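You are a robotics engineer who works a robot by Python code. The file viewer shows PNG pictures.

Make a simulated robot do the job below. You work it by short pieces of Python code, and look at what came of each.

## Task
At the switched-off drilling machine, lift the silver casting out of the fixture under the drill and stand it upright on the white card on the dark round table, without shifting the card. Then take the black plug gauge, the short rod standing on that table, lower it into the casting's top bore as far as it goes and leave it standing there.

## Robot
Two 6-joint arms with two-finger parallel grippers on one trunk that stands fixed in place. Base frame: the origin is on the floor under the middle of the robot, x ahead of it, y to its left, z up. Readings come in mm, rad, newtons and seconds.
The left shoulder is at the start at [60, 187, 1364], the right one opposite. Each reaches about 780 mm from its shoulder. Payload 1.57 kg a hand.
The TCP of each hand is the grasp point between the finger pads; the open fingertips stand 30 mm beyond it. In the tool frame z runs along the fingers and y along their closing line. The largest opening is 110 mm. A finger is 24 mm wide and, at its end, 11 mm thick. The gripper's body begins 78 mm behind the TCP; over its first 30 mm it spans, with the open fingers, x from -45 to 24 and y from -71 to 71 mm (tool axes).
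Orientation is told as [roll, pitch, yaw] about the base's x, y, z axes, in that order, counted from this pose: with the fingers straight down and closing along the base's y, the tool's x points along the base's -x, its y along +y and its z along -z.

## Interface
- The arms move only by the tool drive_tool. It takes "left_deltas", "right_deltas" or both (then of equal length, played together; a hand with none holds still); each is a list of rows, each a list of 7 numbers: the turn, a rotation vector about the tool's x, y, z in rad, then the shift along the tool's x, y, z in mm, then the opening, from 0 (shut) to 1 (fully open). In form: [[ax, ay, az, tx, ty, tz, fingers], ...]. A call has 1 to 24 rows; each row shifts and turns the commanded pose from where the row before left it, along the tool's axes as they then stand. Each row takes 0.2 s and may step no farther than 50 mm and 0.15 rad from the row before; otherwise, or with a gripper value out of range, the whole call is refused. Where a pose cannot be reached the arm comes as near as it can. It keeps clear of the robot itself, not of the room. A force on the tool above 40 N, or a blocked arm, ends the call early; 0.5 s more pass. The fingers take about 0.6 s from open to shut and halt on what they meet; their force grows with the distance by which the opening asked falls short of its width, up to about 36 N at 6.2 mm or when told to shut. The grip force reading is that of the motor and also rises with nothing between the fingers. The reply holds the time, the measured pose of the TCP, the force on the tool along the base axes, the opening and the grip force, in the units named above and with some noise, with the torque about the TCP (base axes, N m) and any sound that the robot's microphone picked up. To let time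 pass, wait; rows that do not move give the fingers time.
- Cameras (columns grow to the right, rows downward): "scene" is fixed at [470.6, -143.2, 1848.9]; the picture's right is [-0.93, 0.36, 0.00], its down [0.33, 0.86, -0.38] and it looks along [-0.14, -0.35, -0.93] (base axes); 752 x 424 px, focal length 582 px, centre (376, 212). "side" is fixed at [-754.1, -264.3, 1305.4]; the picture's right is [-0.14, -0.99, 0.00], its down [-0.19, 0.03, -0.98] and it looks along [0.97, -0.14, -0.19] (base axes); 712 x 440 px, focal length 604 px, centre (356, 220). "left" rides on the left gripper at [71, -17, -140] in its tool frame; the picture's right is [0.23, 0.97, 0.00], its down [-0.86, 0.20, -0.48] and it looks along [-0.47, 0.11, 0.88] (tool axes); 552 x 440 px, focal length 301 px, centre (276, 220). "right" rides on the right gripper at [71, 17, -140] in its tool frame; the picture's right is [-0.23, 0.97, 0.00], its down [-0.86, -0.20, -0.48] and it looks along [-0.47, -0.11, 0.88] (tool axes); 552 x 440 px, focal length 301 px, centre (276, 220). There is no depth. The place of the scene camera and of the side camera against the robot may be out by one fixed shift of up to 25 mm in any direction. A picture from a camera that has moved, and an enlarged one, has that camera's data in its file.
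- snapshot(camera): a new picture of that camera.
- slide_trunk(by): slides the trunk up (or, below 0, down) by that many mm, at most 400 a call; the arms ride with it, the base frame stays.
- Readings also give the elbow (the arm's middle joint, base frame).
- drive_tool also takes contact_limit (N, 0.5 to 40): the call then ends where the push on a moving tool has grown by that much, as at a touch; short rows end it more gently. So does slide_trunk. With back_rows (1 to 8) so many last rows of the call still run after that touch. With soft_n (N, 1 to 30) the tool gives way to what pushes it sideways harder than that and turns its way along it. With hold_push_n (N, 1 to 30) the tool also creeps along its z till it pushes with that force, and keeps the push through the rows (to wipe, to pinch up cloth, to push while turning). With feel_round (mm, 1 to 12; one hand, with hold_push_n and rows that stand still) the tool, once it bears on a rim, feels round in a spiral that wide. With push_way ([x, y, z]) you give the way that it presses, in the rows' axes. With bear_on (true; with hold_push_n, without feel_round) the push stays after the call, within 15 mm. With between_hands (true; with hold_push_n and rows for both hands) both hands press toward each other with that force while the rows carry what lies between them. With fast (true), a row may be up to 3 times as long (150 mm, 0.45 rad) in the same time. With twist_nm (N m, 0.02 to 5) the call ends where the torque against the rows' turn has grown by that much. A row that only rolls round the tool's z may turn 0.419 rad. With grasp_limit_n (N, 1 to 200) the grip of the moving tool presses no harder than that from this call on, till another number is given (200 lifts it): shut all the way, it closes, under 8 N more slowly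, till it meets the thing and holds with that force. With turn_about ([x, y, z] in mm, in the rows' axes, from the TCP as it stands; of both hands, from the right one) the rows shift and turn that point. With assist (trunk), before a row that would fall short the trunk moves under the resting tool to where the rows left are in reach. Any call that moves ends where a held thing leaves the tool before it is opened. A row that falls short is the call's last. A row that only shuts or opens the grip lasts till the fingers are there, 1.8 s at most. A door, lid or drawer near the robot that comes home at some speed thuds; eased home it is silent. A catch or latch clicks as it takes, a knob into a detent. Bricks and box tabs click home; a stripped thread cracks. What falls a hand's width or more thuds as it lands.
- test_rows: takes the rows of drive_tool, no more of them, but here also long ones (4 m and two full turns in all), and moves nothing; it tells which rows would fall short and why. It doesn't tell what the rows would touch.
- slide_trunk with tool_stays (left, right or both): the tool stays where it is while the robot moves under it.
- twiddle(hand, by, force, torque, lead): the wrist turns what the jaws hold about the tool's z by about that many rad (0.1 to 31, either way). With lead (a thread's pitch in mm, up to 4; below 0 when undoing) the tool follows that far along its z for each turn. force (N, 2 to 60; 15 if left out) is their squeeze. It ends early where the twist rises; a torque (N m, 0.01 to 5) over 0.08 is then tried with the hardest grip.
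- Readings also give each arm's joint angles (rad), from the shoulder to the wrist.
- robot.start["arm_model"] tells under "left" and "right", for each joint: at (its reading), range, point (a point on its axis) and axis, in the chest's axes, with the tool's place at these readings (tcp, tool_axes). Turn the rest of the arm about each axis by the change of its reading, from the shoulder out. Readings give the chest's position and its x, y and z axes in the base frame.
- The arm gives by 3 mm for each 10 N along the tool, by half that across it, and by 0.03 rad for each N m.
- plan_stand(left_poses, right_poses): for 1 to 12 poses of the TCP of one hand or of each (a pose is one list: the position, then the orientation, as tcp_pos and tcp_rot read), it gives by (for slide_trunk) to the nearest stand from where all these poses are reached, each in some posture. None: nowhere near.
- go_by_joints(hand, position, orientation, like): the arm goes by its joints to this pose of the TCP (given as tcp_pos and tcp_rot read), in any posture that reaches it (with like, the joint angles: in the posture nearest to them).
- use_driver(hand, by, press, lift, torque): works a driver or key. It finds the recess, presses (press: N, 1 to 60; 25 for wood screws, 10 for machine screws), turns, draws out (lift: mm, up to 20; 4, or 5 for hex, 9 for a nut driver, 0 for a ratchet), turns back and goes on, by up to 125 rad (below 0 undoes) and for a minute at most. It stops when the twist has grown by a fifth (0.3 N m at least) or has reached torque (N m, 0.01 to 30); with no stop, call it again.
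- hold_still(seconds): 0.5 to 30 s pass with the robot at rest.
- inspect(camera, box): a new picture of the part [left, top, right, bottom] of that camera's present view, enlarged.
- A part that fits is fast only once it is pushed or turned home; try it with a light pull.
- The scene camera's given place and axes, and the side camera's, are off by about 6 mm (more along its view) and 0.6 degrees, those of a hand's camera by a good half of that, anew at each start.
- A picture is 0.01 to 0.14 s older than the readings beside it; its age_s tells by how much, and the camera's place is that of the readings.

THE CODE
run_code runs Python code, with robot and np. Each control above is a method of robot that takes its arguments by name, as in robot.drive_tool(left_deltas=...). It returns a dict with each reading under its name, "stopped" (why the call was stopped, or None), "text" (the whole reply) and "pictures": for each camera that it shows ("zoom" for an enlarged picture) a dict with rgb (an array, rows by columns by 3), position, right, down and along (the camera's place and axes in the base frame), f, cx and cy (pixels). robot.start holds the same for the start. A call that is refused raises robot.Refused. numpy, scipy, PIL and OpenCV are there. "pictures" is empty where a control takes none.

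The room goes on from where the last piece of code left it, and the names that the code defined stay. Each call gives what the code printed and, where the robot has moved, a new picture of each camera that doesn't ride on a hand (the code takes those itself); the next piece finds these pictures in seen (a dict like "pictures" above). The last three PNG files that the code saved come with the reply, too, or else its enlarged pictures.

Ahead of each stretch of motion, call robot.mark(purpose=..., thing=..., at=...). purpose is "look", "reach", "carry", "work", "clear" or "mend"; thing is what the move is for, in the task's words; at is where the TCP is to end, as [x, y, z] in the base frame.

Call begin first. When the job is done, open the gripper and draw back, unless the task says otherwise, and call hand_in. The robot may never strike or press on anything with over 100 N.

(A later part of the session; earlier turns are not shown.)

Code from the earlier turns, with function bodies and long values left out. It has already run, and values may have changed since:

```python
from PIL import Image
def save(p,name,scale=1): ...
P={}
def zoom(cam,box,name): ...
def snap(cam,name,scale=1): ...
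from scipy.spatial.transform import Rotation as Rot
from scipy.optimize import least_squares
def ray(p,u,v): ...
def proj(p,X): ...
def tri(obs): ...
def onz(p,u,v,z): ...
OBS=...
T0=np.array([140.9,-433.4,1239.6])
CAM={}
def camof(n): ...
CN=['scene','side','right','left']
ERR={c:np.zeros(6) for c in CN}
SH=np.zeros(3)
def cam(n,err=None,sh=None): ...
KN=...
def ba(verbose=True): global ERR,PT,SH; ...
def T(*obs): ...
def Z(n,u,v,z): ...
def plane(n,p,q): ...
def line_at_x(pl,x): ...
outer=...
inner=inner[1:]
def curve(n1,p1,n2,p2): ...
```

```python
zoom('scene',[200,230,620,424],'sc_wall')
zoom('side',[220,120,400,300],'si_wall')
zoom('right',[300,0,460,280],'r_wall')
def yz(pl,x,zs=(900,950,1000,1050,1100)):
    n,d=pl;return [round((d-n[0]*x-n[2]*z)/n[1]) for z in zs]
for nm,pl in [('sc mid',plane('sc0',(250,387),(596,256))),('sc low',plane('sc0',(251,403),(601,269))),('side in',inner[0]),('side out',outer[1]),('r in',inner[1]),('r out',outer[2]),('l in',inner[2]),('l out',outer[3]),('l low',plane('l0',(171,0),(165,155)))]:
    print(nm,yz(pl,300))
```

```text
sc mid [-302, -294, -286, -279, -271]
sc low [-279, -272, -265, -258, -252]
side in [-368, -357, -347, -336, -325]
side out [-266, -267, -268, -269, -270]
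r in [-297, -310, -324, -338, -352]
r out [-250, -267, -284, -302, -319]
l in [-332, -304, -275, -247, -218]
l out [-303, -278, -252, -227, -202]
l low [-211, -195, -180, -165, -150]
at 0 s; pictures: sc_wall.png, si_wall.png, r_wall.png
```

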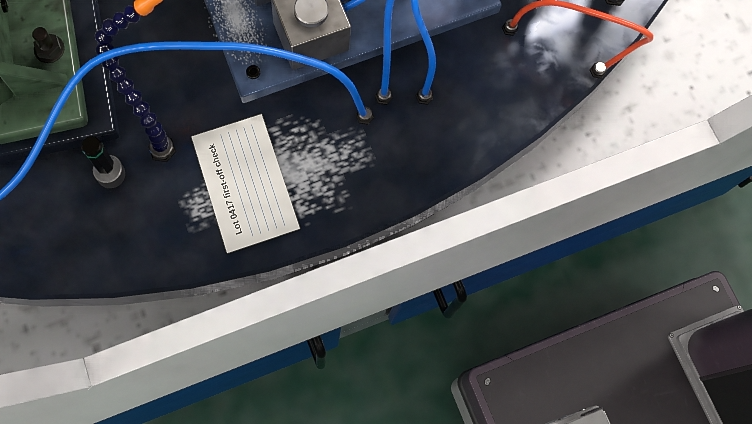

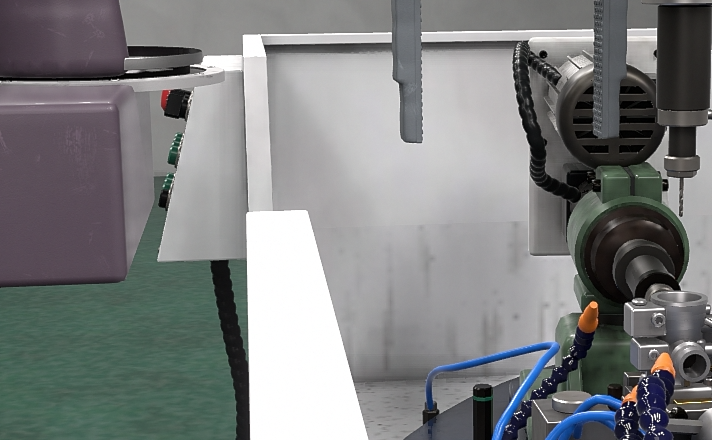

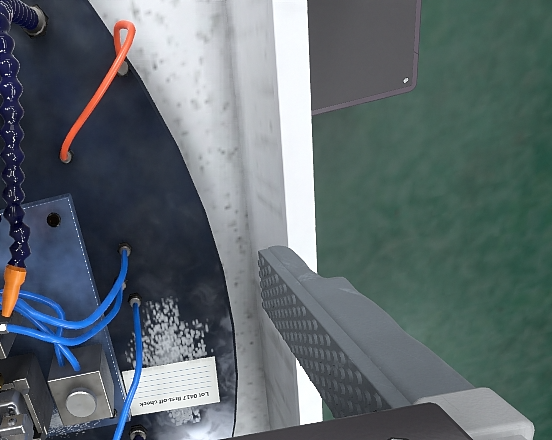

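```python
print('kinks',Z('sc_wall',85,358,958),Z('sc_wall',91,387,958),Z('sc_wall',709,120,958),Z('sc_wall',719,143,958))
def ang(a,b): d=b-a; return np.degrees(np.arctan2(d[1],d[0]))
print('rail dir',ang(Z('sc_cast',472,341,985),Z('sc_cast',310,399,985)))
print('plate dir',ang(Z('sc_wall',499,0,890),Z('sc_wall',242,96,890)), ang(Z('a',640,315,890),Z('a',345,421,890)))
print('tap dir',ang(Z('a',215,189,1040),Z('a',0,226,1040)))
print('knobblock dir',ang(Z('a',418,349,975),Z('a',331,380,975)))
for nm,o in {'blk -x+y top':[('sc_cast',447,245),('si_cast',221,143),('r_cast',333,297)],
 'blk +x+y top':[('sc_cast',375,270),('r_cast',347,351)],
 'rail -x top':[('sc_cast',474,343),('r_cast',340,127)],
 'rail +x top':[('sc_cast',311,400),('r_cast',386,243)],
 'knobblk':[('a',418,349),('r_cast',405,86)],
 'plate corner':[('a',640,315),('r_hose',186,-20)][:1]+[('si_hose',403,333)],
 'post':[('sc_drill',304,317),('si_cast',510,152)],
 }.items(): print(nm,T(*o))
import cv2
def up(n,box,s,name):
    im=Image.fromarray(P[n]['rgb']).crop(box);im=im.resize((im.width*s,im.height*s),Image.BICUBIC);im.save(name)
up('sc_cast',(200,30,540,420),3,'u1.png')
up('r_cast',(80,80,410,410),3,'u2.png')
up('si_cast',(180,80,500,400),3,'u3.png')
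```

```text
kinks [ 620.81 -296.53  958.  ] [ 622.64 -272.65  958.  ] [  34.49 -294.05  958.  ] [  36.71 -271.7   958.  ]
rail dir 0.8548208208809395
plate dir 0.8055267226949161 0.043709050851315885
tap dir -9.821174097325322
knobblock dir 0.11447502664058641
blk -x+y top (array([ 321.83, -559.31, 1055.16]), [0.8, 0.3, 0.5])
blk +x+y top (array([ 341.88, -560.9 , 1054.69]), [0.6, 0.6])
rail -x top (array([ 311.95, -566.36,  981.18]), [0.4, 0.4])
rail +x top (array([ 361.  , -566.18,  981.07]), [0.5, 0.5])
knobblk (array([ 304.99, -520.86,  963.73]), [25.1, 25.1])
plate corner (array([ 146.31, -483.27,  912.29]), [0.2, 0.2])
post (array([ 345.15, -662.7 , 1042.47]), [0.5, 0.5])
at 0 s; pictures: u1.png, u2.png, u3.png
```

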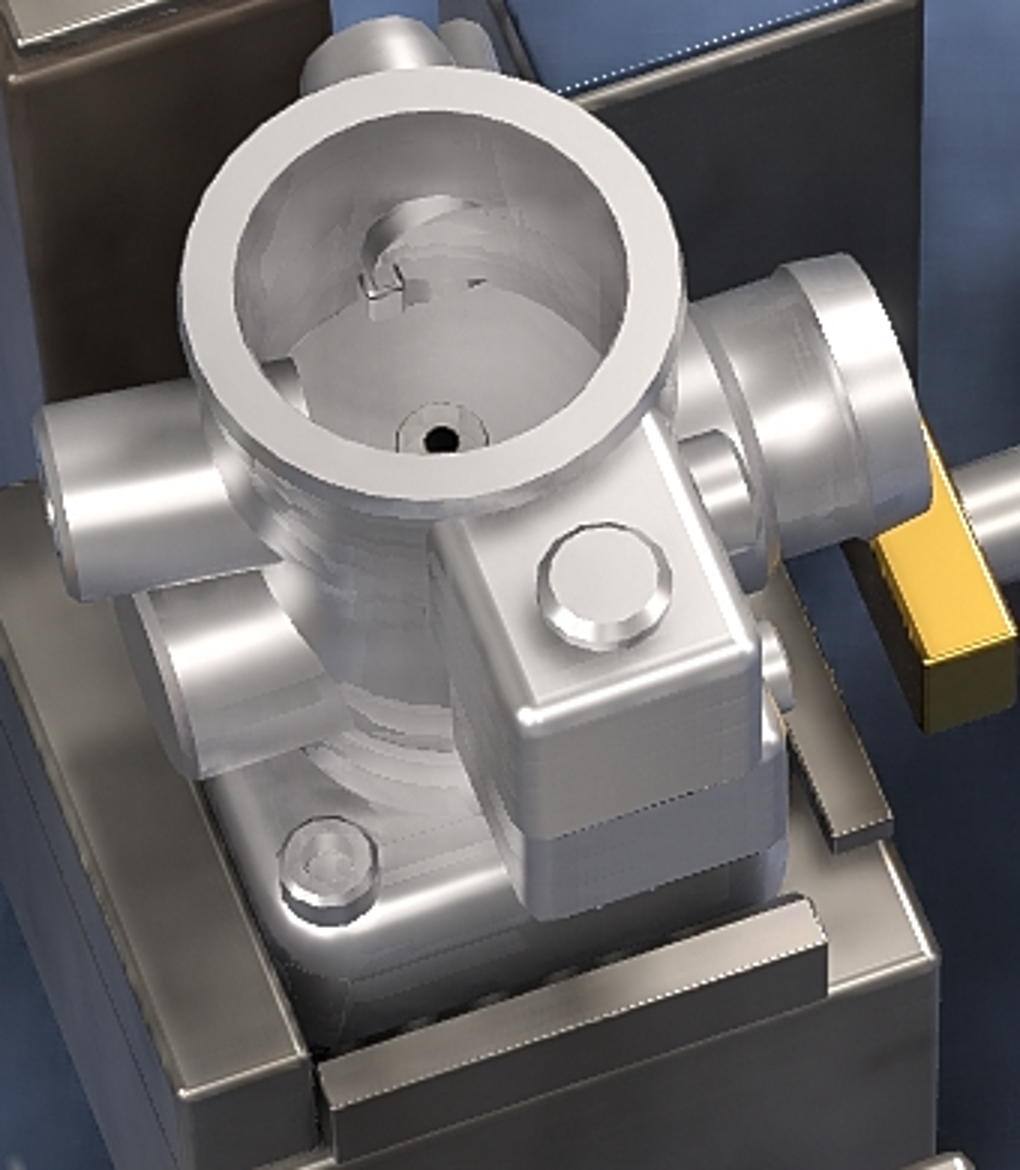

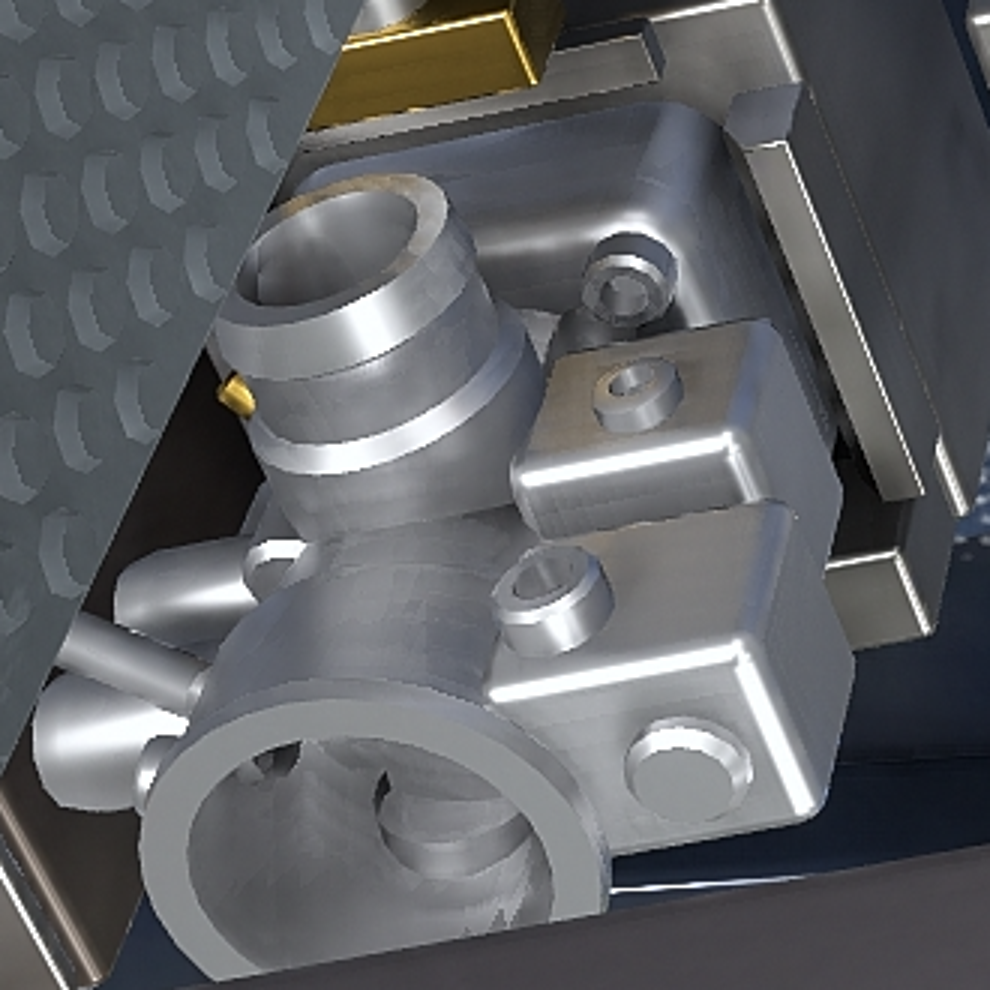

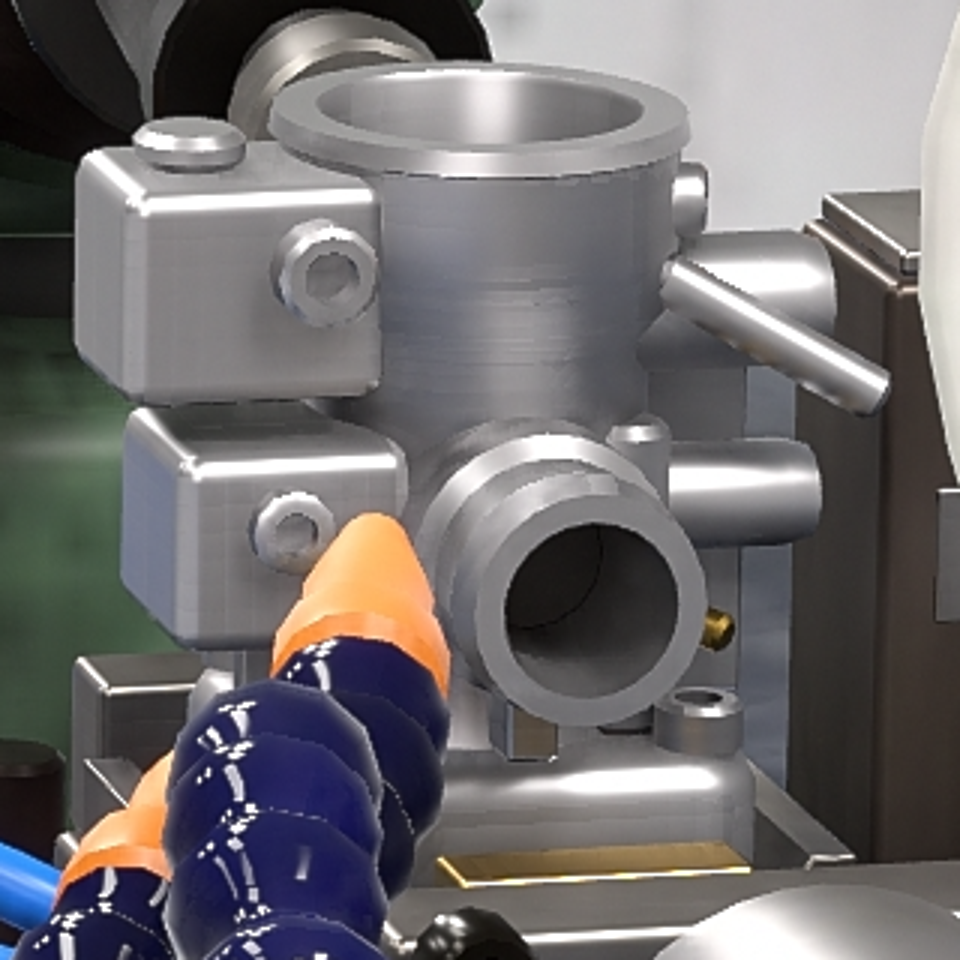

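```python
R0=np.diag([-1.,1,-1])
def Rof(rpy): return Rot.from_euler('xyz',rpy).as_matrix()@R0
def rpy(R): return Rot.from_matrix(R@R0.T).as_euler('xyz')
def lean(az,th):
    az,th=np.radians([az,th]);h=np.array([np.cos(az),np.sin(az),0]);up_=np.array([0,0,1.])
    z=-(h*np.sin(th)+up_*np.cos(th));x=h*np.cos(th)-up_*np.sin(th)
    return np.stack([x,np.cross(z,x),z],1)
def pose6(p,R): return [float(v) for v in np.r_[p,rpy(R)]]
from scipy.spatial.transform import Slerp
from scipy.interpolate import BSpline
CMD=dict(p=np.array([140.9,-433.2,1239.6]),R=Rof(robot.start['right_tcp_rot']),g=1.0)
def path(ctrl,R1,g1,n,st=None,rr=(0,1),gr=(0,1),ease=True):
    st=st or CMD
    c=np.array([st['p']]+list(ctrl),float);k=min(len(c)-1,2)
    t=np.r_[[0]*k,np.linspace(0,1,len(c)-k+1),[1]*k]
    q=BSpline(t,c,k)(np.linspace(0,1,600));L=np.r_[0,np.cumsum(np.linalg.norm(np.diff(q,axis=0),axis=1))]
    sl=Slerp([0,1],Rot.from_matrix([st['R'],R1]));out=[]
    for i in range(1,n+1):
        u=i/n;s=(0.25*u+0.75*(3*u*u-2*u**3)) if ease else u
        p=np.array([np.interp(s*L[-1],L,q[:,j]) for j in range(3)])
        a=np.clip((s-rr[0])/(rr[1]-rr[0]),0,1);b=np.clip((s-gr[0])/(gr[1]-gr[0]),0,1)
        out.append(dict(p=p,R=sl(a).as_matrix(),g=st['g']+(g1-st['g'])*b))
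    return out
def rows(ps,st=None):
    a=st or CMD;out=[]
    for b in ps:
        out.append([float(v) for v in np.r_[Rot.from_matrix(a['R'].T@b['R']).as_rotvec(),a['R'].T@(b['p']-a['p']),np.clip(b['g'],0,1)]]);a=b
    return out
def show(r):
    print('t',r['time_s'],'stopped',r['stopped'])
    for k in ['tcp_pos','tcp_rot','force','ft_torque','finger_gap','grip_force','joint angles','elbow']: print(' ',k,r['right_'+k])
    print('  chest',r['chest position'],' cmd',CMD['p'],np.round(rpy(CMD['R']),3).tolist())
def go(ps,**kw):
    global CMD,last
    r=robot.drive_tool(right_deltas=rows(ps),**kw);last=r
    if r['stopped']: CMD=dict(p=np.array(r['right_tcp_pos']),R=Rof(r['right_tcp_rot']),g=ps[-1]['g'])
    else: CMD=dict(ps[-1])
    show(r);return r
Rg=lean(90,23)
Lc=np.array([331.5,-576,1036.5]);tip=Lc+12*Rg[:,0];pg=tip-30*Rg[:,2]
pre=pg-55*Rg[:,2]
print(pg,pre,rpy(Rg))
ps=path([[270,-460,1225],pre-45*Rg[:,2],pre],Rg,0.42,15)
rw=np.array(rows(ps));print(np.linalg.norm(rw[:,:3],axis=1).max(),np.linalg.norm(rw[:,3:6],axis=1).max())
pc=pg+np.array([442.6-335.4,-426+601.8,-151])
extra=[dict(p=pg,R=Rg,g=.42),dict(p=pg+[0,10,35],R=Rg,g=.2),dict(p=pc+[0,0,185],R=Rg,g=.2),dict(p=pc,R=Rg,g=.2)]
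print(robot.test_rows(right_deltas=rows(ps+extra))['text'])
for az,th in [(150,30),(135,30),(135,35),(135,40),(120,35),(120,40)]:
    Rq=lean(az,th);pq=np.array([566.8,-482.7,908])-12*Rq[:,2]
    print(az,th,np.linalg.norm(pq-243*Rq[:,2]-[60,-188,1364]),robot.plan_stand(right_poses=[pose6(pq,Rq)])['text'])
```

```text
[ 331.5  -553.23 1059.43] [ 331.5  -531.74 1110.05] [ 0.   -0.4  -1.57]
0.14757907585965324 25.303022460934073
every row is in reach
150 30 515.5174924900344 by: -200.0
135 30 520.3193350145959 by: -200.0
135 35 510.2612161159672 by: -200.0
135 40 502.7050626536772 by: -200.0
120 35 526.6597187337995 by: -200.0
120 40 521.3138491978581 by: -200.0
at 0 s; pictures: scene, side
```

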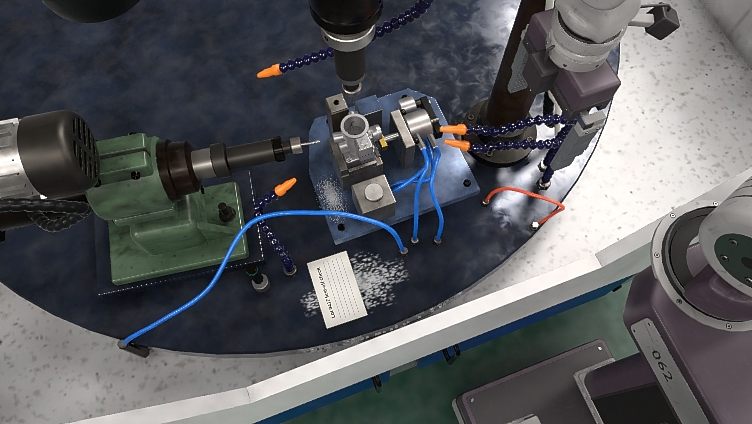

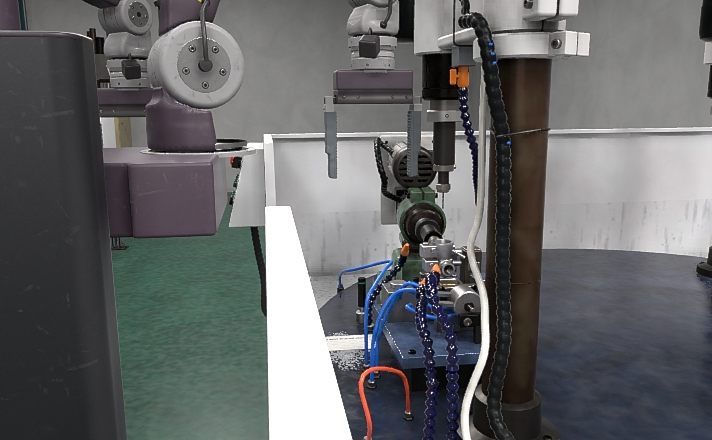

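```python
AM=robot.start['arm_model']['right']
CH=np.array(robot.start['chest position']);CA=np.array(robot.start['chest axes']).T
def fk(q,dz=0):
    R=np.eye(3);t=np.zeros(3);pts=[]
    for i in range(7):
        a=np.array(AM['axis'][i]);p=np.array(AM['point'][i]);pts.append(R@p+t)
        Ri=Rot.from_rotvec(a*(q[i]-AM['at'][i])).as_matrix();t=t+R@(p-Ri@p);R=R@Ri
    W=lambda v:CA@v+CH+[0,0,dz]
    return W(R@AM['tcp']+t),CA@R@np.array(AM['tool_axes']).T,[W(p) for p in pts]
def ik(p,R,q0=None,dz=0):
    q0=np.array(AM['at'] if q0 is None else q0);idx=[0,1,3,4,5,6]
    def f(x):
        q=np.zeros(7);q[idx]=x;a,b,_=fk(q,dz);return np.r_[a-p,200*Rot.from_matrix(b@R.T).as_rotvec()]
    rg=np.array(AM['range'])[idx]
    s=least_squares(f,np.clip(q0[idx],rg[:,0]+1e-4,rg[:,1]-1e-4),bounds=(rg[:,0],rg[:,1]));q=np.zeros(7);q[idx]=s.x;return q,np.linalg.norm(s.fun)
q=None
for s in ps[::2]+extra:
    q,e=ik(s['p'],s['R'],q);pts=fk(q)[2];print(s['p'],q,round(e,2),'elbow',pts[3].round(),'wrist',pts[5].round())
qc=q
for az,th in [(150,30),(135,35),(135,45),(150,45)]:
    Rq=lean(az,th);pq=np.array([566.8,-482.7,908])-12*Rq[:,2]
    for dz in (0,-100,-200):
        q,e=ik(pq,Rq,qc,dz);print(az,th,dz,q,round(e,2),fk(q,dz)[2][3].round())
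    print(robot.test_rows(right_deltas=rows(ps+extra+[dict(p=pc+[0,20,100],R=Rg,g=.4),dict(p=pq+[0,0,70],R=Rq,g=.4),dict(p=pq,R=Rq,g=.4)]))['text'].split('\n')[0])
```

```text
[ 147.95 -434.68 1238.78] [ 1.23  0.11  0.    2.29  0.01  0.73 -1.2 ] 0.0 elbow [  82. -250. 1645.] wrist [ 146. -433. 1482.]
[ 175.2  -440.73 1235.07] [ 1.16  0.14  0.    2.27  0.03  0.68 -0.98] 0.0 elbow [  89. -254. 1643.] wrist [ 166. -430. 1478.]
[ 214.72 -450.73 1227.7 ] [ 1.04  0.19  0.    2.25  0.01  0.58 -0.62] 0.0 elbow [ 104. -263. 1639.] wrist [ 199. -426. 1469.]
[ 259.41 -465.08 1214.5 ] [ 0.92  0.29  0.    2.19 -0.09  0.48 -0.13] 0.0 elbow [ 128. -277. 1629.] wrist [ 239. -422. 1453.]
[ 298.47 -485.18 1190.79] [ 0.82  0.43  0.    2.1  -0.32  0.39  0.45] 0.0 elbow [ 162. -297. 1611.] wrist [ 280. -423. 1425.]
[ 320.66 -507.51 1157.6 ] [ 0.77  0.59  0.    2.01 -0.63  0.34  1.06] 0.0 elbow [ 193. -318. 1584.] wrist [ 308. -429. 1387.]
[ 330.09 -523.78 1127.56] [ 0.75  0.71  0.    1.93 -0.89  0.34  1.53] 0.0 elbow [ 216. -333. 1558.] wrist [ 325. -434. 1353.]
[ 331.5  -531.74 1110.05] [ 0.74  0.78  0.    1.89 -1.02  0.35  1.78] 0.0 elbow [ 226. -340. 1543.] wrist [ 331. -437. 1334.]
[ 331.5  -553.23 1059.43] [ 0.78  0.96  0.    1.78 -1.19  0.3   1.92] 0.0 elbow [ 239. -367. 1501.] wrist [ 331. -458. 1283.]
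[ 331.5  -543.23 1094.43] [ 0.76  0.84  0.    1.84 -1.05  0.33  1.79] 0.0 elbow [ 230. -351. 1529.] wrist [ 331. -448. 1318.]
[ 438.7  -377.43 1093.43] [ 0.24  0.88  0.    1.77 -0.82  0.55  2.04] 0.0 elbow [ 294. -246. 1522.] wrist [ 439. -283. 1317.]
[ 438.7  -377.43  908.43] [ 0.24  1.46  0.    1.4  -1.16  0.43  2.43] 0.0 elbow [ 339. -258. 1364.] wrist [ 439. -283. 1132.]
150 30 0 [ 0.53  1.64  0.    0.87  0.02  0.11 -0.02] 0.0 [ 304. -330. 1311.]
150 30 -100 [ 0.53  1.29  0.    1.22  0.02  0.11 -0.02] 0.0 [ 305. -331. 1312.]
150 30 -200 [ 0.53  1.02  0.    1.36  0.01  0.24 -0.01] 0.0 [ 285. -319. 1287.]
right hand would fall short: row 21 (row 21: the arm can't take that pose from this posture; short by 16.0 mm and 0.105 rad; another posture of the arm reaches the last pose; with assist the robot looks for a place from which the rows are in reach)
135 35 0 [ 0.44  1.64  0.    0.93 -1.64  0.19  1.92] 0.0 [ 315. -309. 1310.]
135 35 -100 [ 0.44  1.29  0.    1.29 -1.67  0.19  1.95] 0.0 [ 316. -310. 1311.]
135 35 -200 [ 0.44  1.01  0.    1.44 -1.05  0.22  1.32] 0.0 [ 295. -299. 1288.]
every row is in reach
135 45 0 [ 0.42  1.67  0.    1.05 -2.46  0.42  2.77] 0.0 [ 317. -302. 1304.]
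135 45 -100 [ 0.42  1.31  0.    1.43 -2.48  0.43  2.79] 0.0 [ 320. -303. 1306.]
135 45 -200 [ 0.42  1.01  0.    1.61 -2.27  0.34  2.57] 0.0 [ 297. -293. 1289.]
every row is in reach
150 45 0 [ 0.48  1.65  0.    1.08 -2.86  0.37  2.91] 14.91 [ 310. -318. 1308.]
150 45 -100 [ 0.48  1.29  0.    1.45 -2.86  0.37  2.91] 15.19 [ 312. -319. 1311.]
150 45 -200 [ 0.49  0.99  0.    1.63 -2.86  0.26  2.89] 10.82 [ 286. -310. 1294.]
right hand would fall short: row 21, 22 (row 21: joint 4, 6 at its end (1 is at the shoulder); short by 16.0 mm and 0.122 rad; another posture of the arm reaches the last pose; with assist the robot looks for a place from which the rows are in reach)
at 0 s; pictures: scene, side
```

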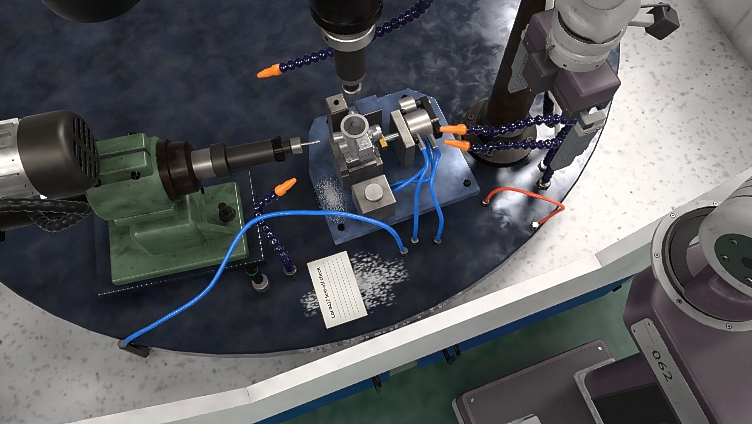

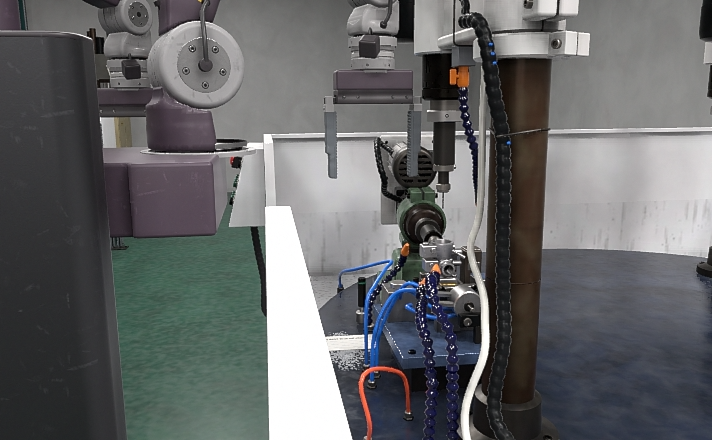

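```python
robot.mark(purpose='reach',thing='silver casting',at=[float(v) for v in pg])
r=go(ps)
snap('right','r1',2)
uv=proj(cam('r1'),[331.5,-570,1040]);print(uv)
zoom('right',[int(uv[0]-110),int(uv[1]-88),int(uv[0]+110),int(uv[1]+88)],'r1z')
zoom('side',[360,130,500,290],'si1')
```

```text
t 3.5 stopped None
  tcp_pos [331.4, -532.0, 1109.9]
  tcp_rot [-0.004, -0.404, -1.572]
  force [0.7, 0.2, 0.7]
  ft_torque [0.01, -0.01, 0.0]
  finger_gap 46.4
  grip_force 0.0
  joint angles [0.74, 0.78, 0.0, 1.897, -1.03, 0.347, 1.792]
  elbow [225.9, -340.9, 1543.4]
  chest [0.6, -2.2, 1363.4]  cmd [ 331.5  -531.74 1110.05] [0.0, -0.401, -1.571]
[277.99 178.96]
at 4 s; pictures: scene, side, r1.png, r1z.png, si1.png
```

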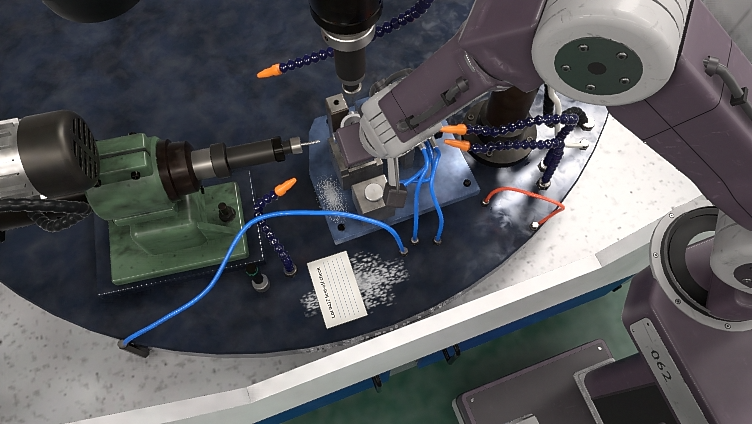

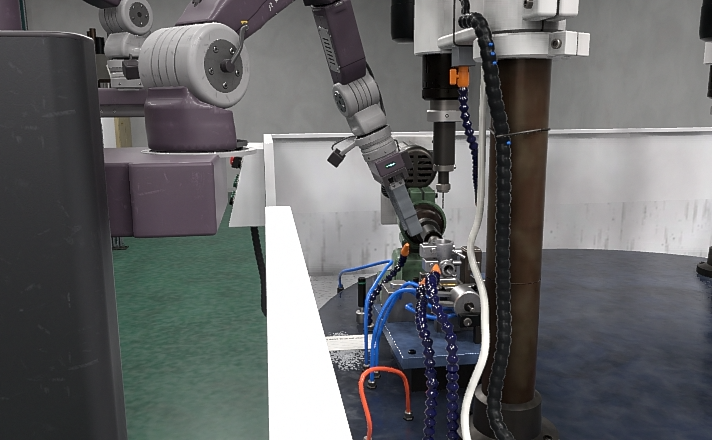

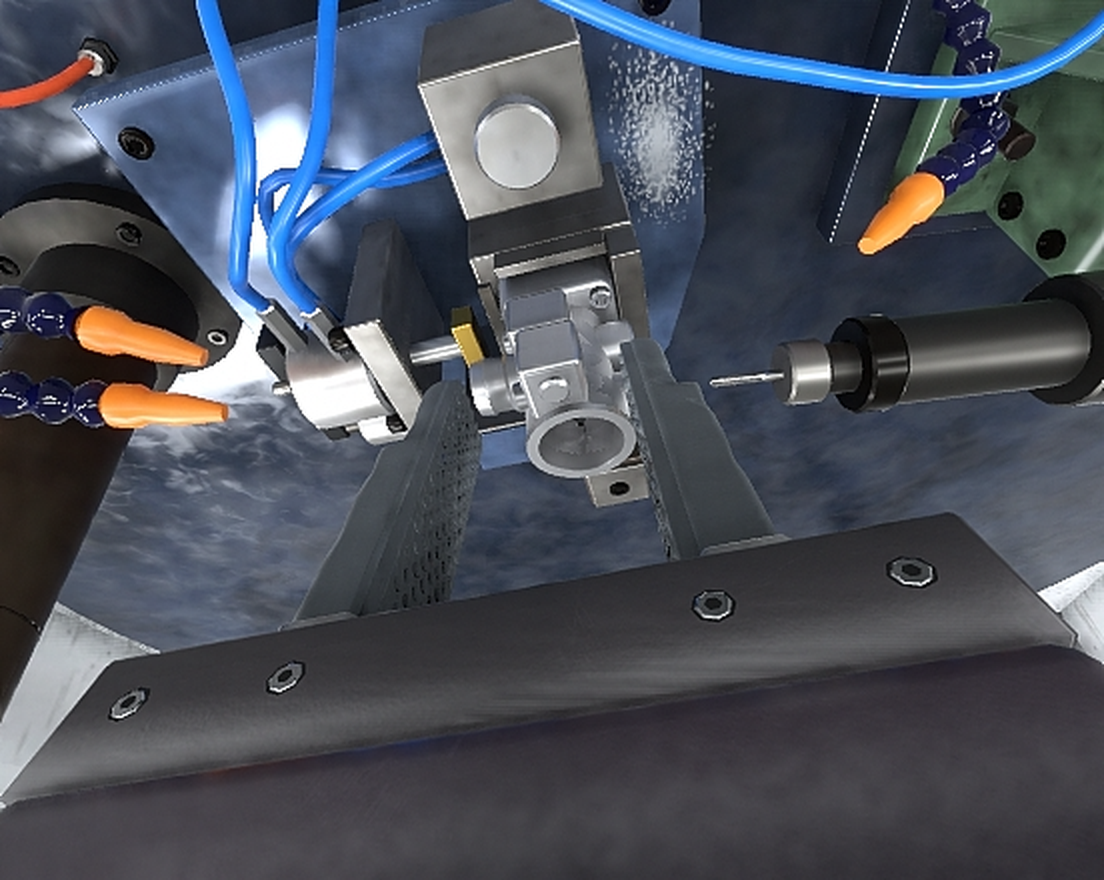

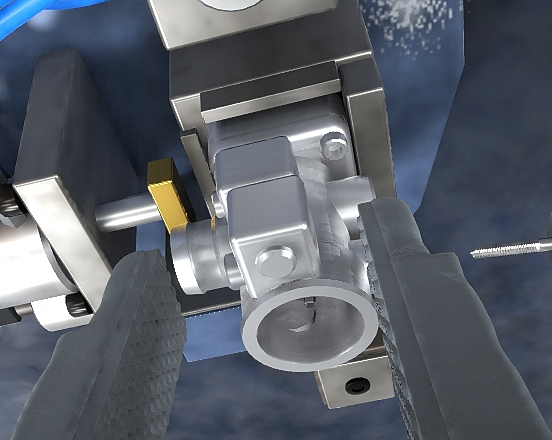

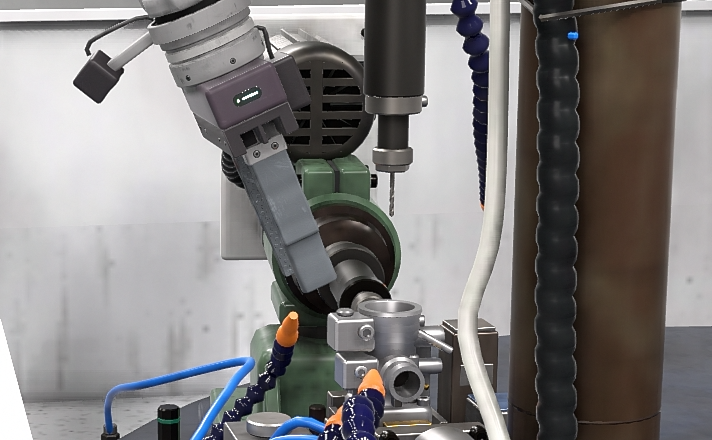

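```python
for k in ['bore','boss','knob']: print(k,proj(cam('r1z'),PT[k]),proj(cam('r1'),PT[k])*2)
OBS['bore'].append(('r1z',310.5,327.5));OBS['boss'].append(('r1z',276,264));OBS['knob'].append(('r1',258.3,73))
OBS['post']=[('sc_drill',304,317),('si_cast',510,152),('r1z',358,386)]
OBS['railA']=[('sc_cast',474,343),('r_cast',340,127),('r1z',201,111)]
OBS['railB']=[('sc_cast',311,400),('r_cast',386,243),('r1z',339,79)]
OBS['noz']=[('sc_hose',409,21),('si_hose',414,38),('r1',432.5,123.5)]
OBS['plate']=[('a',640,315),('si_hose',403,333),('r1',36.5,54.5)]
p1=np.array(r['right_tcp_pos']);R1=Rof(r['right_tcp_rot'])
zoom('side',[400,215,472,285],'si1b')
for x in (-12,12):
    for y in (-23.2,-34.2,23.2): print(x,y,proj(cam('si1b'),p1+R1@[x,y,30]))
ba()
zoom('right',[235,125,327,240],'r1zz')
```

```text
bore [315.64 328.03] [585.71 442.43]
boss [283.75 264.24] [560.2 391.4]
knob [237.57 -37.58] [523.26 149.93]
-12 -23.2 [269.25 100.04]
-12 -34.2 [278.84 107.64]
-12 23.2 [230.77  69.55]
12 -23.2 [195.4  134.44]
12 -34.2 [204.28 142.38]
12 23.2 [159.76 102.57]
cost 10.277263219210505 n 56 SH [ 2.16 -8.99  9.64]
scene [0.86 0.86 1.93] [-0.31  0.07 -0.23]
side [ 1.69 -2.15  2.14] [0.23 0.09 0.42]
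right [ 0.08 -3.49  0.93] [ 0.06 -0.05 -0.  ]
left [-0.3  -1.7  -1.29] [ 0.2  -0.07  0.13]
c1 [ 476.2  -489.99  826.17] [1.39 1.38 2.83] [0.5, 0.0, 0.4]
c2 [ 400.09 -486.8   826.8 ] [1.2  1.26 2.78] [0.1, 0.0, 0.2]
c3 [ 404.95 -361.    826.28] [1.39 1.17 3.13] [0.1, 0.1]
c4 [ 480.82 -363.78  826.21] [1.59 1.26 3.18] [0.0, 0.0]
bore [ 334.26 -600.41 1059.12] [0.7  0.96 1.22] [0.1, 0.2, 0.3]
boss [ 330.21 -567.39 1059.71] [0.65 0.79 1.16] [0.4, 0.3, 0.3, 0.3]
knob [ 334.18 -515.82  983.65] [0.85 0.79 1.43] [0.4, 0.6, 0.4, 0.7]
gtop [ 563.77 -481.51  928.09] [1.44 1.35 2.31] [0.2, 0.2]
gshoulder [ 564.66 -481.28  846.42] [1.52 1.38 2.54] [0.1, 0.3, 0.3]
port [ 292.05 -600.04 1016.17] [1.35 1.02 1.51] [0.4, 0.4]
p2 [ 314.1  -578.59 1047.55] [1.44 0.98 1.44] [0.3, 0.3]
p3 [ 312.35 -574.82 1020.27] [1.42 0.97 1.51] [0.5, 0.5]
drilltip [ 334.11 -600.47 1123.55] [0.99 1.08 1.3 ] [0.1, 0.1]
post [ 344.12 -661.14 1043.74] [0.79 1.16 1.34] [0.2, 0.6, 0.6]
railA [ 310.69 -564.99  982.21] [0.66 0.94 1.79] [0.2, 0.4, 0.3]
railB [ 359.63 -564.95  982.17] [0.73 1.04 1.86] [0.5, 0.3, 0.3]
noz [ 449.21 -560.19 1028.92] [1.23 1.37 1.82] [0.2, 0.2, 0.2]
plate [ 145.68 -482.9   913.3 ] [1.2  0.85 1.63] [0.2, 0.3, 0.2]
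at 4 s; pictures: si1b.png, r1zz.png
```

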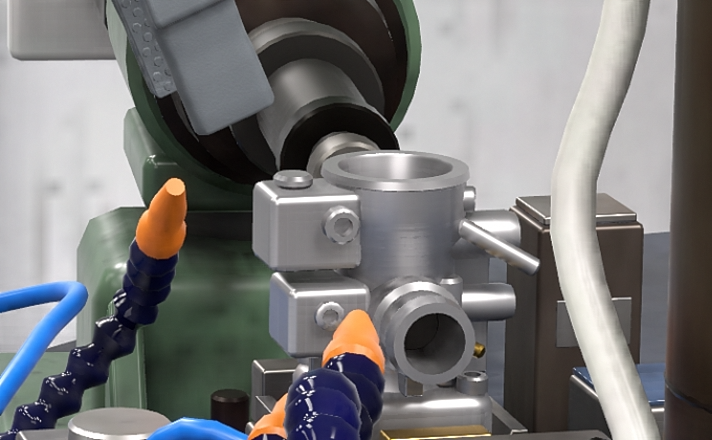

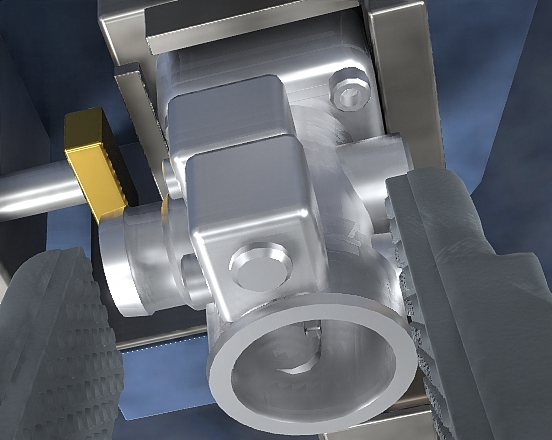

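```python
KN.append(('si1b',239.5,120,p1+R1@[0,-33,29.5]))
ba(False);print({k:PT[k] for k in ['bore','boss','p2','gtop','gshoulder','c1']})
def Y(n,u,v,y):
    o,d=ray(cam(n),u,v);return o+d*(y-o[1])/d[1]
def Xp(n,u,v,x):
    o,d=ray(cam(n),u,v);return o+d*(x-o[0])/d[0]
print('upper blk sides',Y('r1zz',188,200,-558.5),Y('r1zz',310,175,-558.5))
print('upper blk bottom',Y('r1zz',195,154,-557.5),Y('r1zz',292,135,-557.5))
print('lower blk sides',Y('r1zz',168,130,-562),Y('r1zz',290,105,-562))
print('side', [Xp('si1b',*p,319) for p in [(272,198),(272,268),(357,268),(289,288)]])
Lc=np.array([330.2,-575.0,1037.0]);tip=Lc+12*Rg[:,0];pg=tip-30*Rg[:,2];print(pg)
im=cv2.resize(P['si1b']['rgb'],None,fx=2,fy=2,interpolation=cv2.INTER_CUBIC).copy()
poly=proj(cam('si1b'),np.array([pg+Rg@[x,-11,z] for x,z in [(-12,-10),(-12,30),(12,30),(12,-10)]]))*2
cv2.polylines(im,[poly.round().astype(np.int32)],False,(255,0,0),1)
Image.fromarray(im[200:800,350:1150]).save('ov.png')
```

```text
{'bore': array([ 334.14, -600.9 , 1058.37]), 'boss': array([ 330.12, -567.79, 1059.01]), 'p2': array([ 314.11, -579.01, 1046.76]), 'gtop': array([ 564.09, -482.03,  926.84]), 'gshoulder': array([ 565.02, -481.8 ,  845.01]), 'c1': array([ 476.38, -490.45,  824.84])}
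upper blk sides [ 318.82 -558.5  1045.75] [ 342.43 -558.5  1046.38]
upper blk bottom [ 321.09 -557.5  1034.41] [ 340.38 -557.5  1035.33]
lower blk sides [ 314.94 -562.   1019.83] [ 340.67 -562.   1020.85]
side [array([ 319.  , -558.56, 1054.75]), array([ 319.  , -558.86, 1033.29]), array([ 319.  , -585.04, 1032.1 ]), array([ 319.  , -564.17, 1026.88])]
[ 330.2  -552.23 1059.93]
at 4 s; pictures: ov.png
```

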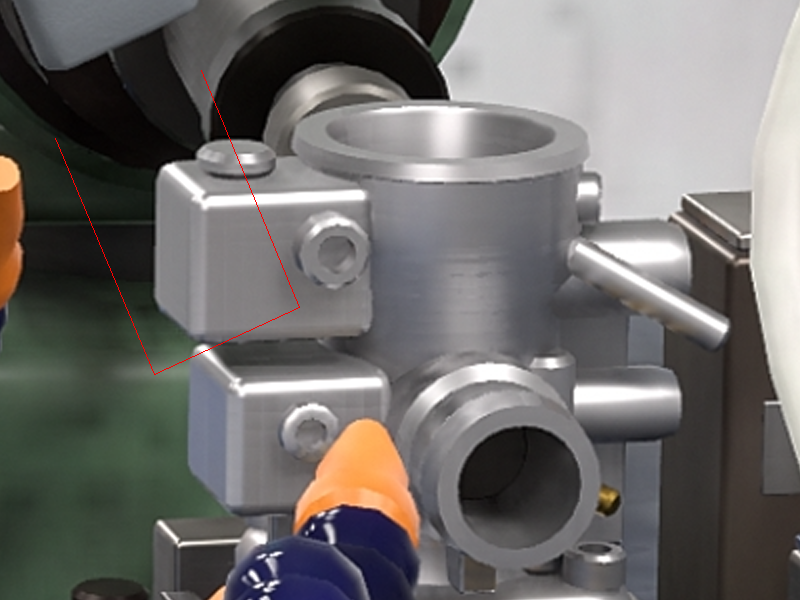

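```python
Lc=np.array([330.4,-575.8,1035.8]);tip=Lc+12*Rg[:,0];pg=tip-30*Rg[:,2]
robot.mark(purpose='reach',thing='silver casting',at=[float(v) for v in pg])
r=go(path([pg],Rg,0.36,6))
zoom('side',[400,215,472,285],'si2b')
zoom('right',[200,130,380,290],'r2z')
zoom('side',[360,130,500,290],'si2')
```

```text
t 5.2 stopped None
  tcp_pos [332.8, -552.6, 1058.6]
  tcp_rot [-0.003, -0.4, -1.574]
  force [0.1, -0.4, 0.2]
  ft_torque [0.02, -0.01, 0.0]
  finger_gap 40.3
  grip_force 0.0
  joint angles [0.78, 0.96, 0.0, 1.773, -1.18, 0.309, 1.915]
  elbow [241.1, -366.2, 1500.2]
  chest [0.7, -2.4, 1363.4]  cmd [ 330.4  -553.03 1058.73] [0.0, -0.401, -1.571]
at 5 s; pictures: scene, side, si2b.png, r2z.png, si2.png
```

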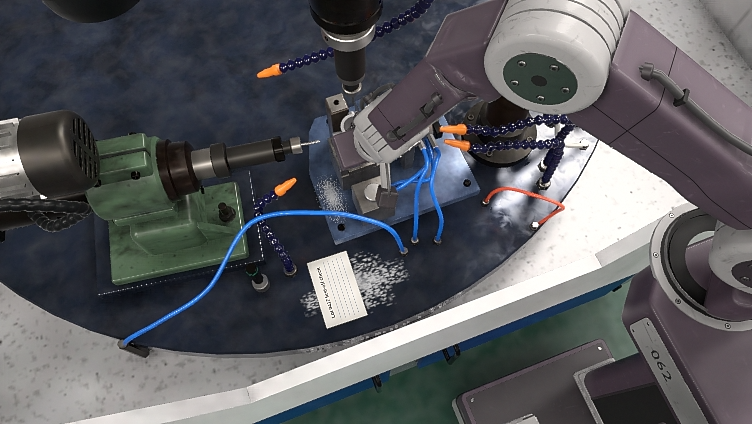

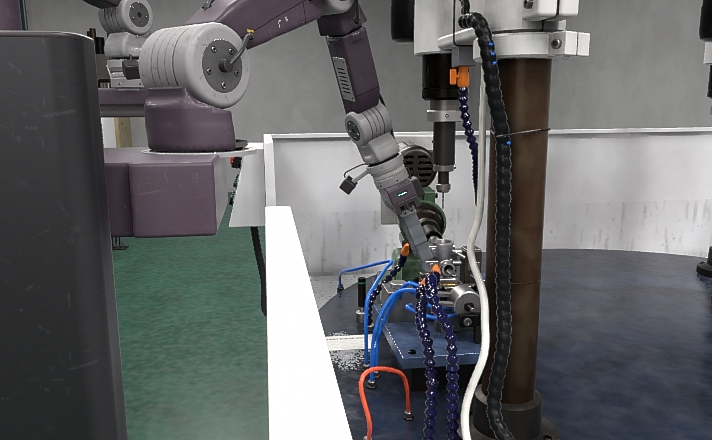

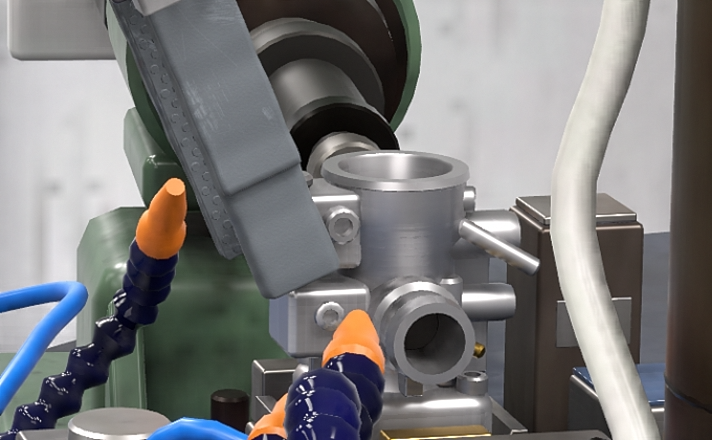

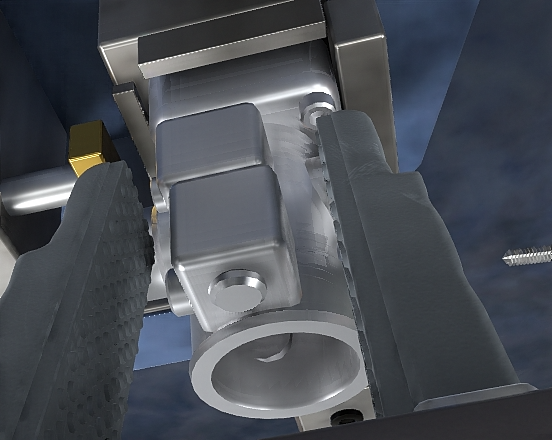

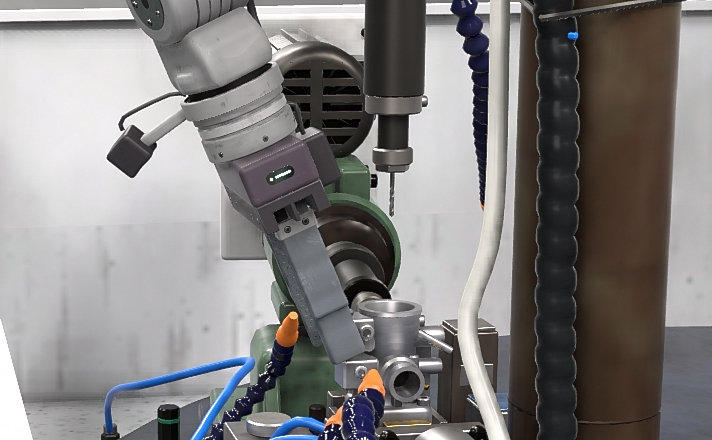

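```python
print(Z('r2z',237,294,1059.0),PT['boss'],Z('r2z',281,371,1058.4),PT['bore'])
print(Y('r2z',170,225,-558.5),Y('r2z',283,205,-558.5))
s=robot.snapshot(camera='right');print(s['text']);print(s['pictures']['right']['position'],P['r2z']['position'])
print(fk(r['right_joint angles'])[0],ik(pg,Rg,r['right_joint angles'])[0].round(3).tolist())
```

```text
[ 330.73 -565.6  1059.  ] [ 330.12 -567.79 1059.01] [ 333.88 -599.81 1058.4 ] [ 334.14 -600.9  1058.37]
[ 319.2 -558.5 1043.3] [ 343.25 -558.5  1044.25]
taken
[ 351.2 -432.1 1160.7] [ 351.2 -432.1 1160.7]
[ 331.86 -553.04 1060.01] [0.785, 0.961, 0.0, 1.78, -1.209, 0.3, 1.938]
at 5 s; pictures: none, as the robot has not moved
```

```python
pa=CMD['p']+[-1.8,-0.5,-0.3]
r=go([dict(p=pa,R=Rg,g=0.3),dict(p=pa,R=Rg,g=0.0)])
zoom('side',[400,215,472,285],'si3b')
zoom('right',[200,130,380,290],'r3z')
pgrip=np.array(r['right_tcp_pos']);Rgrip=Rof(r['right_tcp_rot'])
```

```text
t 6.8 stopped None
  tcp_pos [330.7, -552.5, 1057.4]
  tcp_rot [-0.001, -0.402, -1.572]
  force [-1.3, -0.2, -1.7]
  ft_torque [0.04, 0.15, -0.1]
  finger_gap 27.7
  grip_force 36.4
  joint angles [0.782, 0.956, 0.0, 1.791, -1.225, 0.302, 1.962]
  elbow [239.1, -365.5, 1501.9]
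  chest [1.0, -2.2, 1365.5]  cmd [ 328.6  -553.53 1058.43] [0.0, -0.401, -1.571]
at 7 s; pictures: scene, side, si3b.png, r3z.png
```

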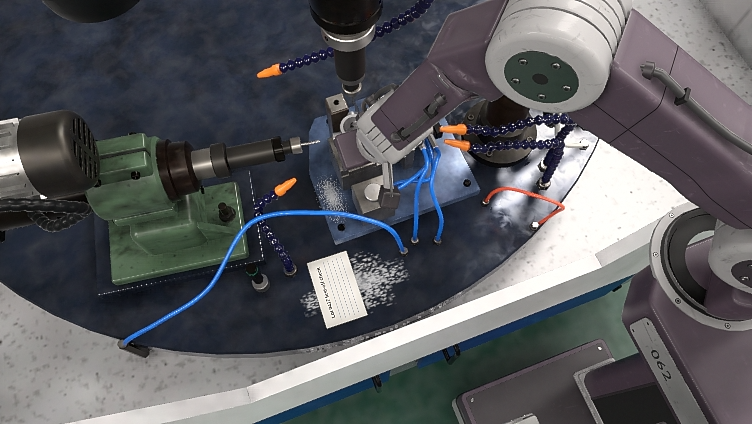

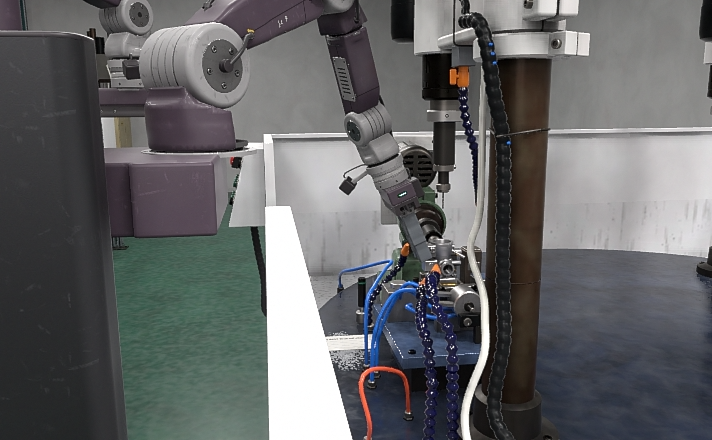

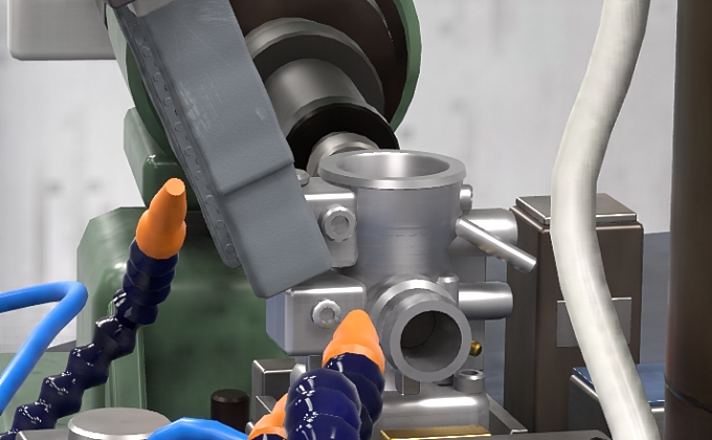

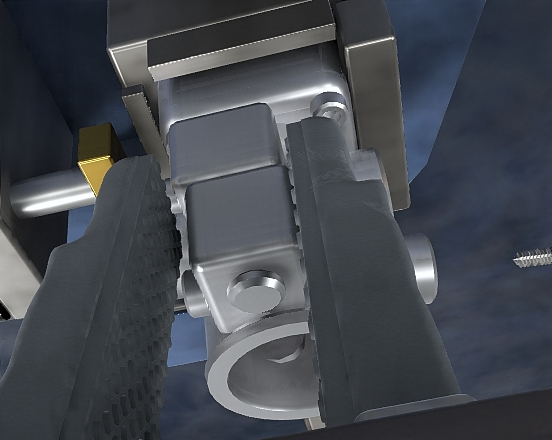

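```python
cardc=np.mean([PT[k] for k in ['c1','c2','c3','c4']],0);print(cardc)
robot.mark(purpose='carry',thing='silver casting',at=[float(cardc[0]-4),float(cardc[1]+48),908.])
r=go(path([CMD['p']+[0,0,26]],Rg,0.0,6),contact_limit=15)
zoom('side',[400,200,472,290],'si4b')
zoom('right',[200,130,380,290],'r4z')
zoom('side',[360,130,500,290],'si4')
```

```text
[ 440.67 -425.73  825.08]
t 9.2 stopped None
  tcp_pos [329.3, -554.8, 1084.6]
  tcp_rot [-0.003, -0.402, -1.574]
  force [-0.7, -0.3, -2.0]
  ft_torque [0.08, 0.0, 0.0]
  finger_gap 27.7
  grip_force 36.3
  joint angles [0.785, 0.874, 0.0, 1.822, -1.089, 0.321, 1.812]
  elbow [230.3, -356.1, 1519.2]
  chest [1.4, -1.9, 1365.5]  cmd [ 328.6  -553.53 1084.43] [0.0, -0.401, -1.571]
at 9 s; pictures: scene, side, si4b.png, r4z.png, si4.png
```

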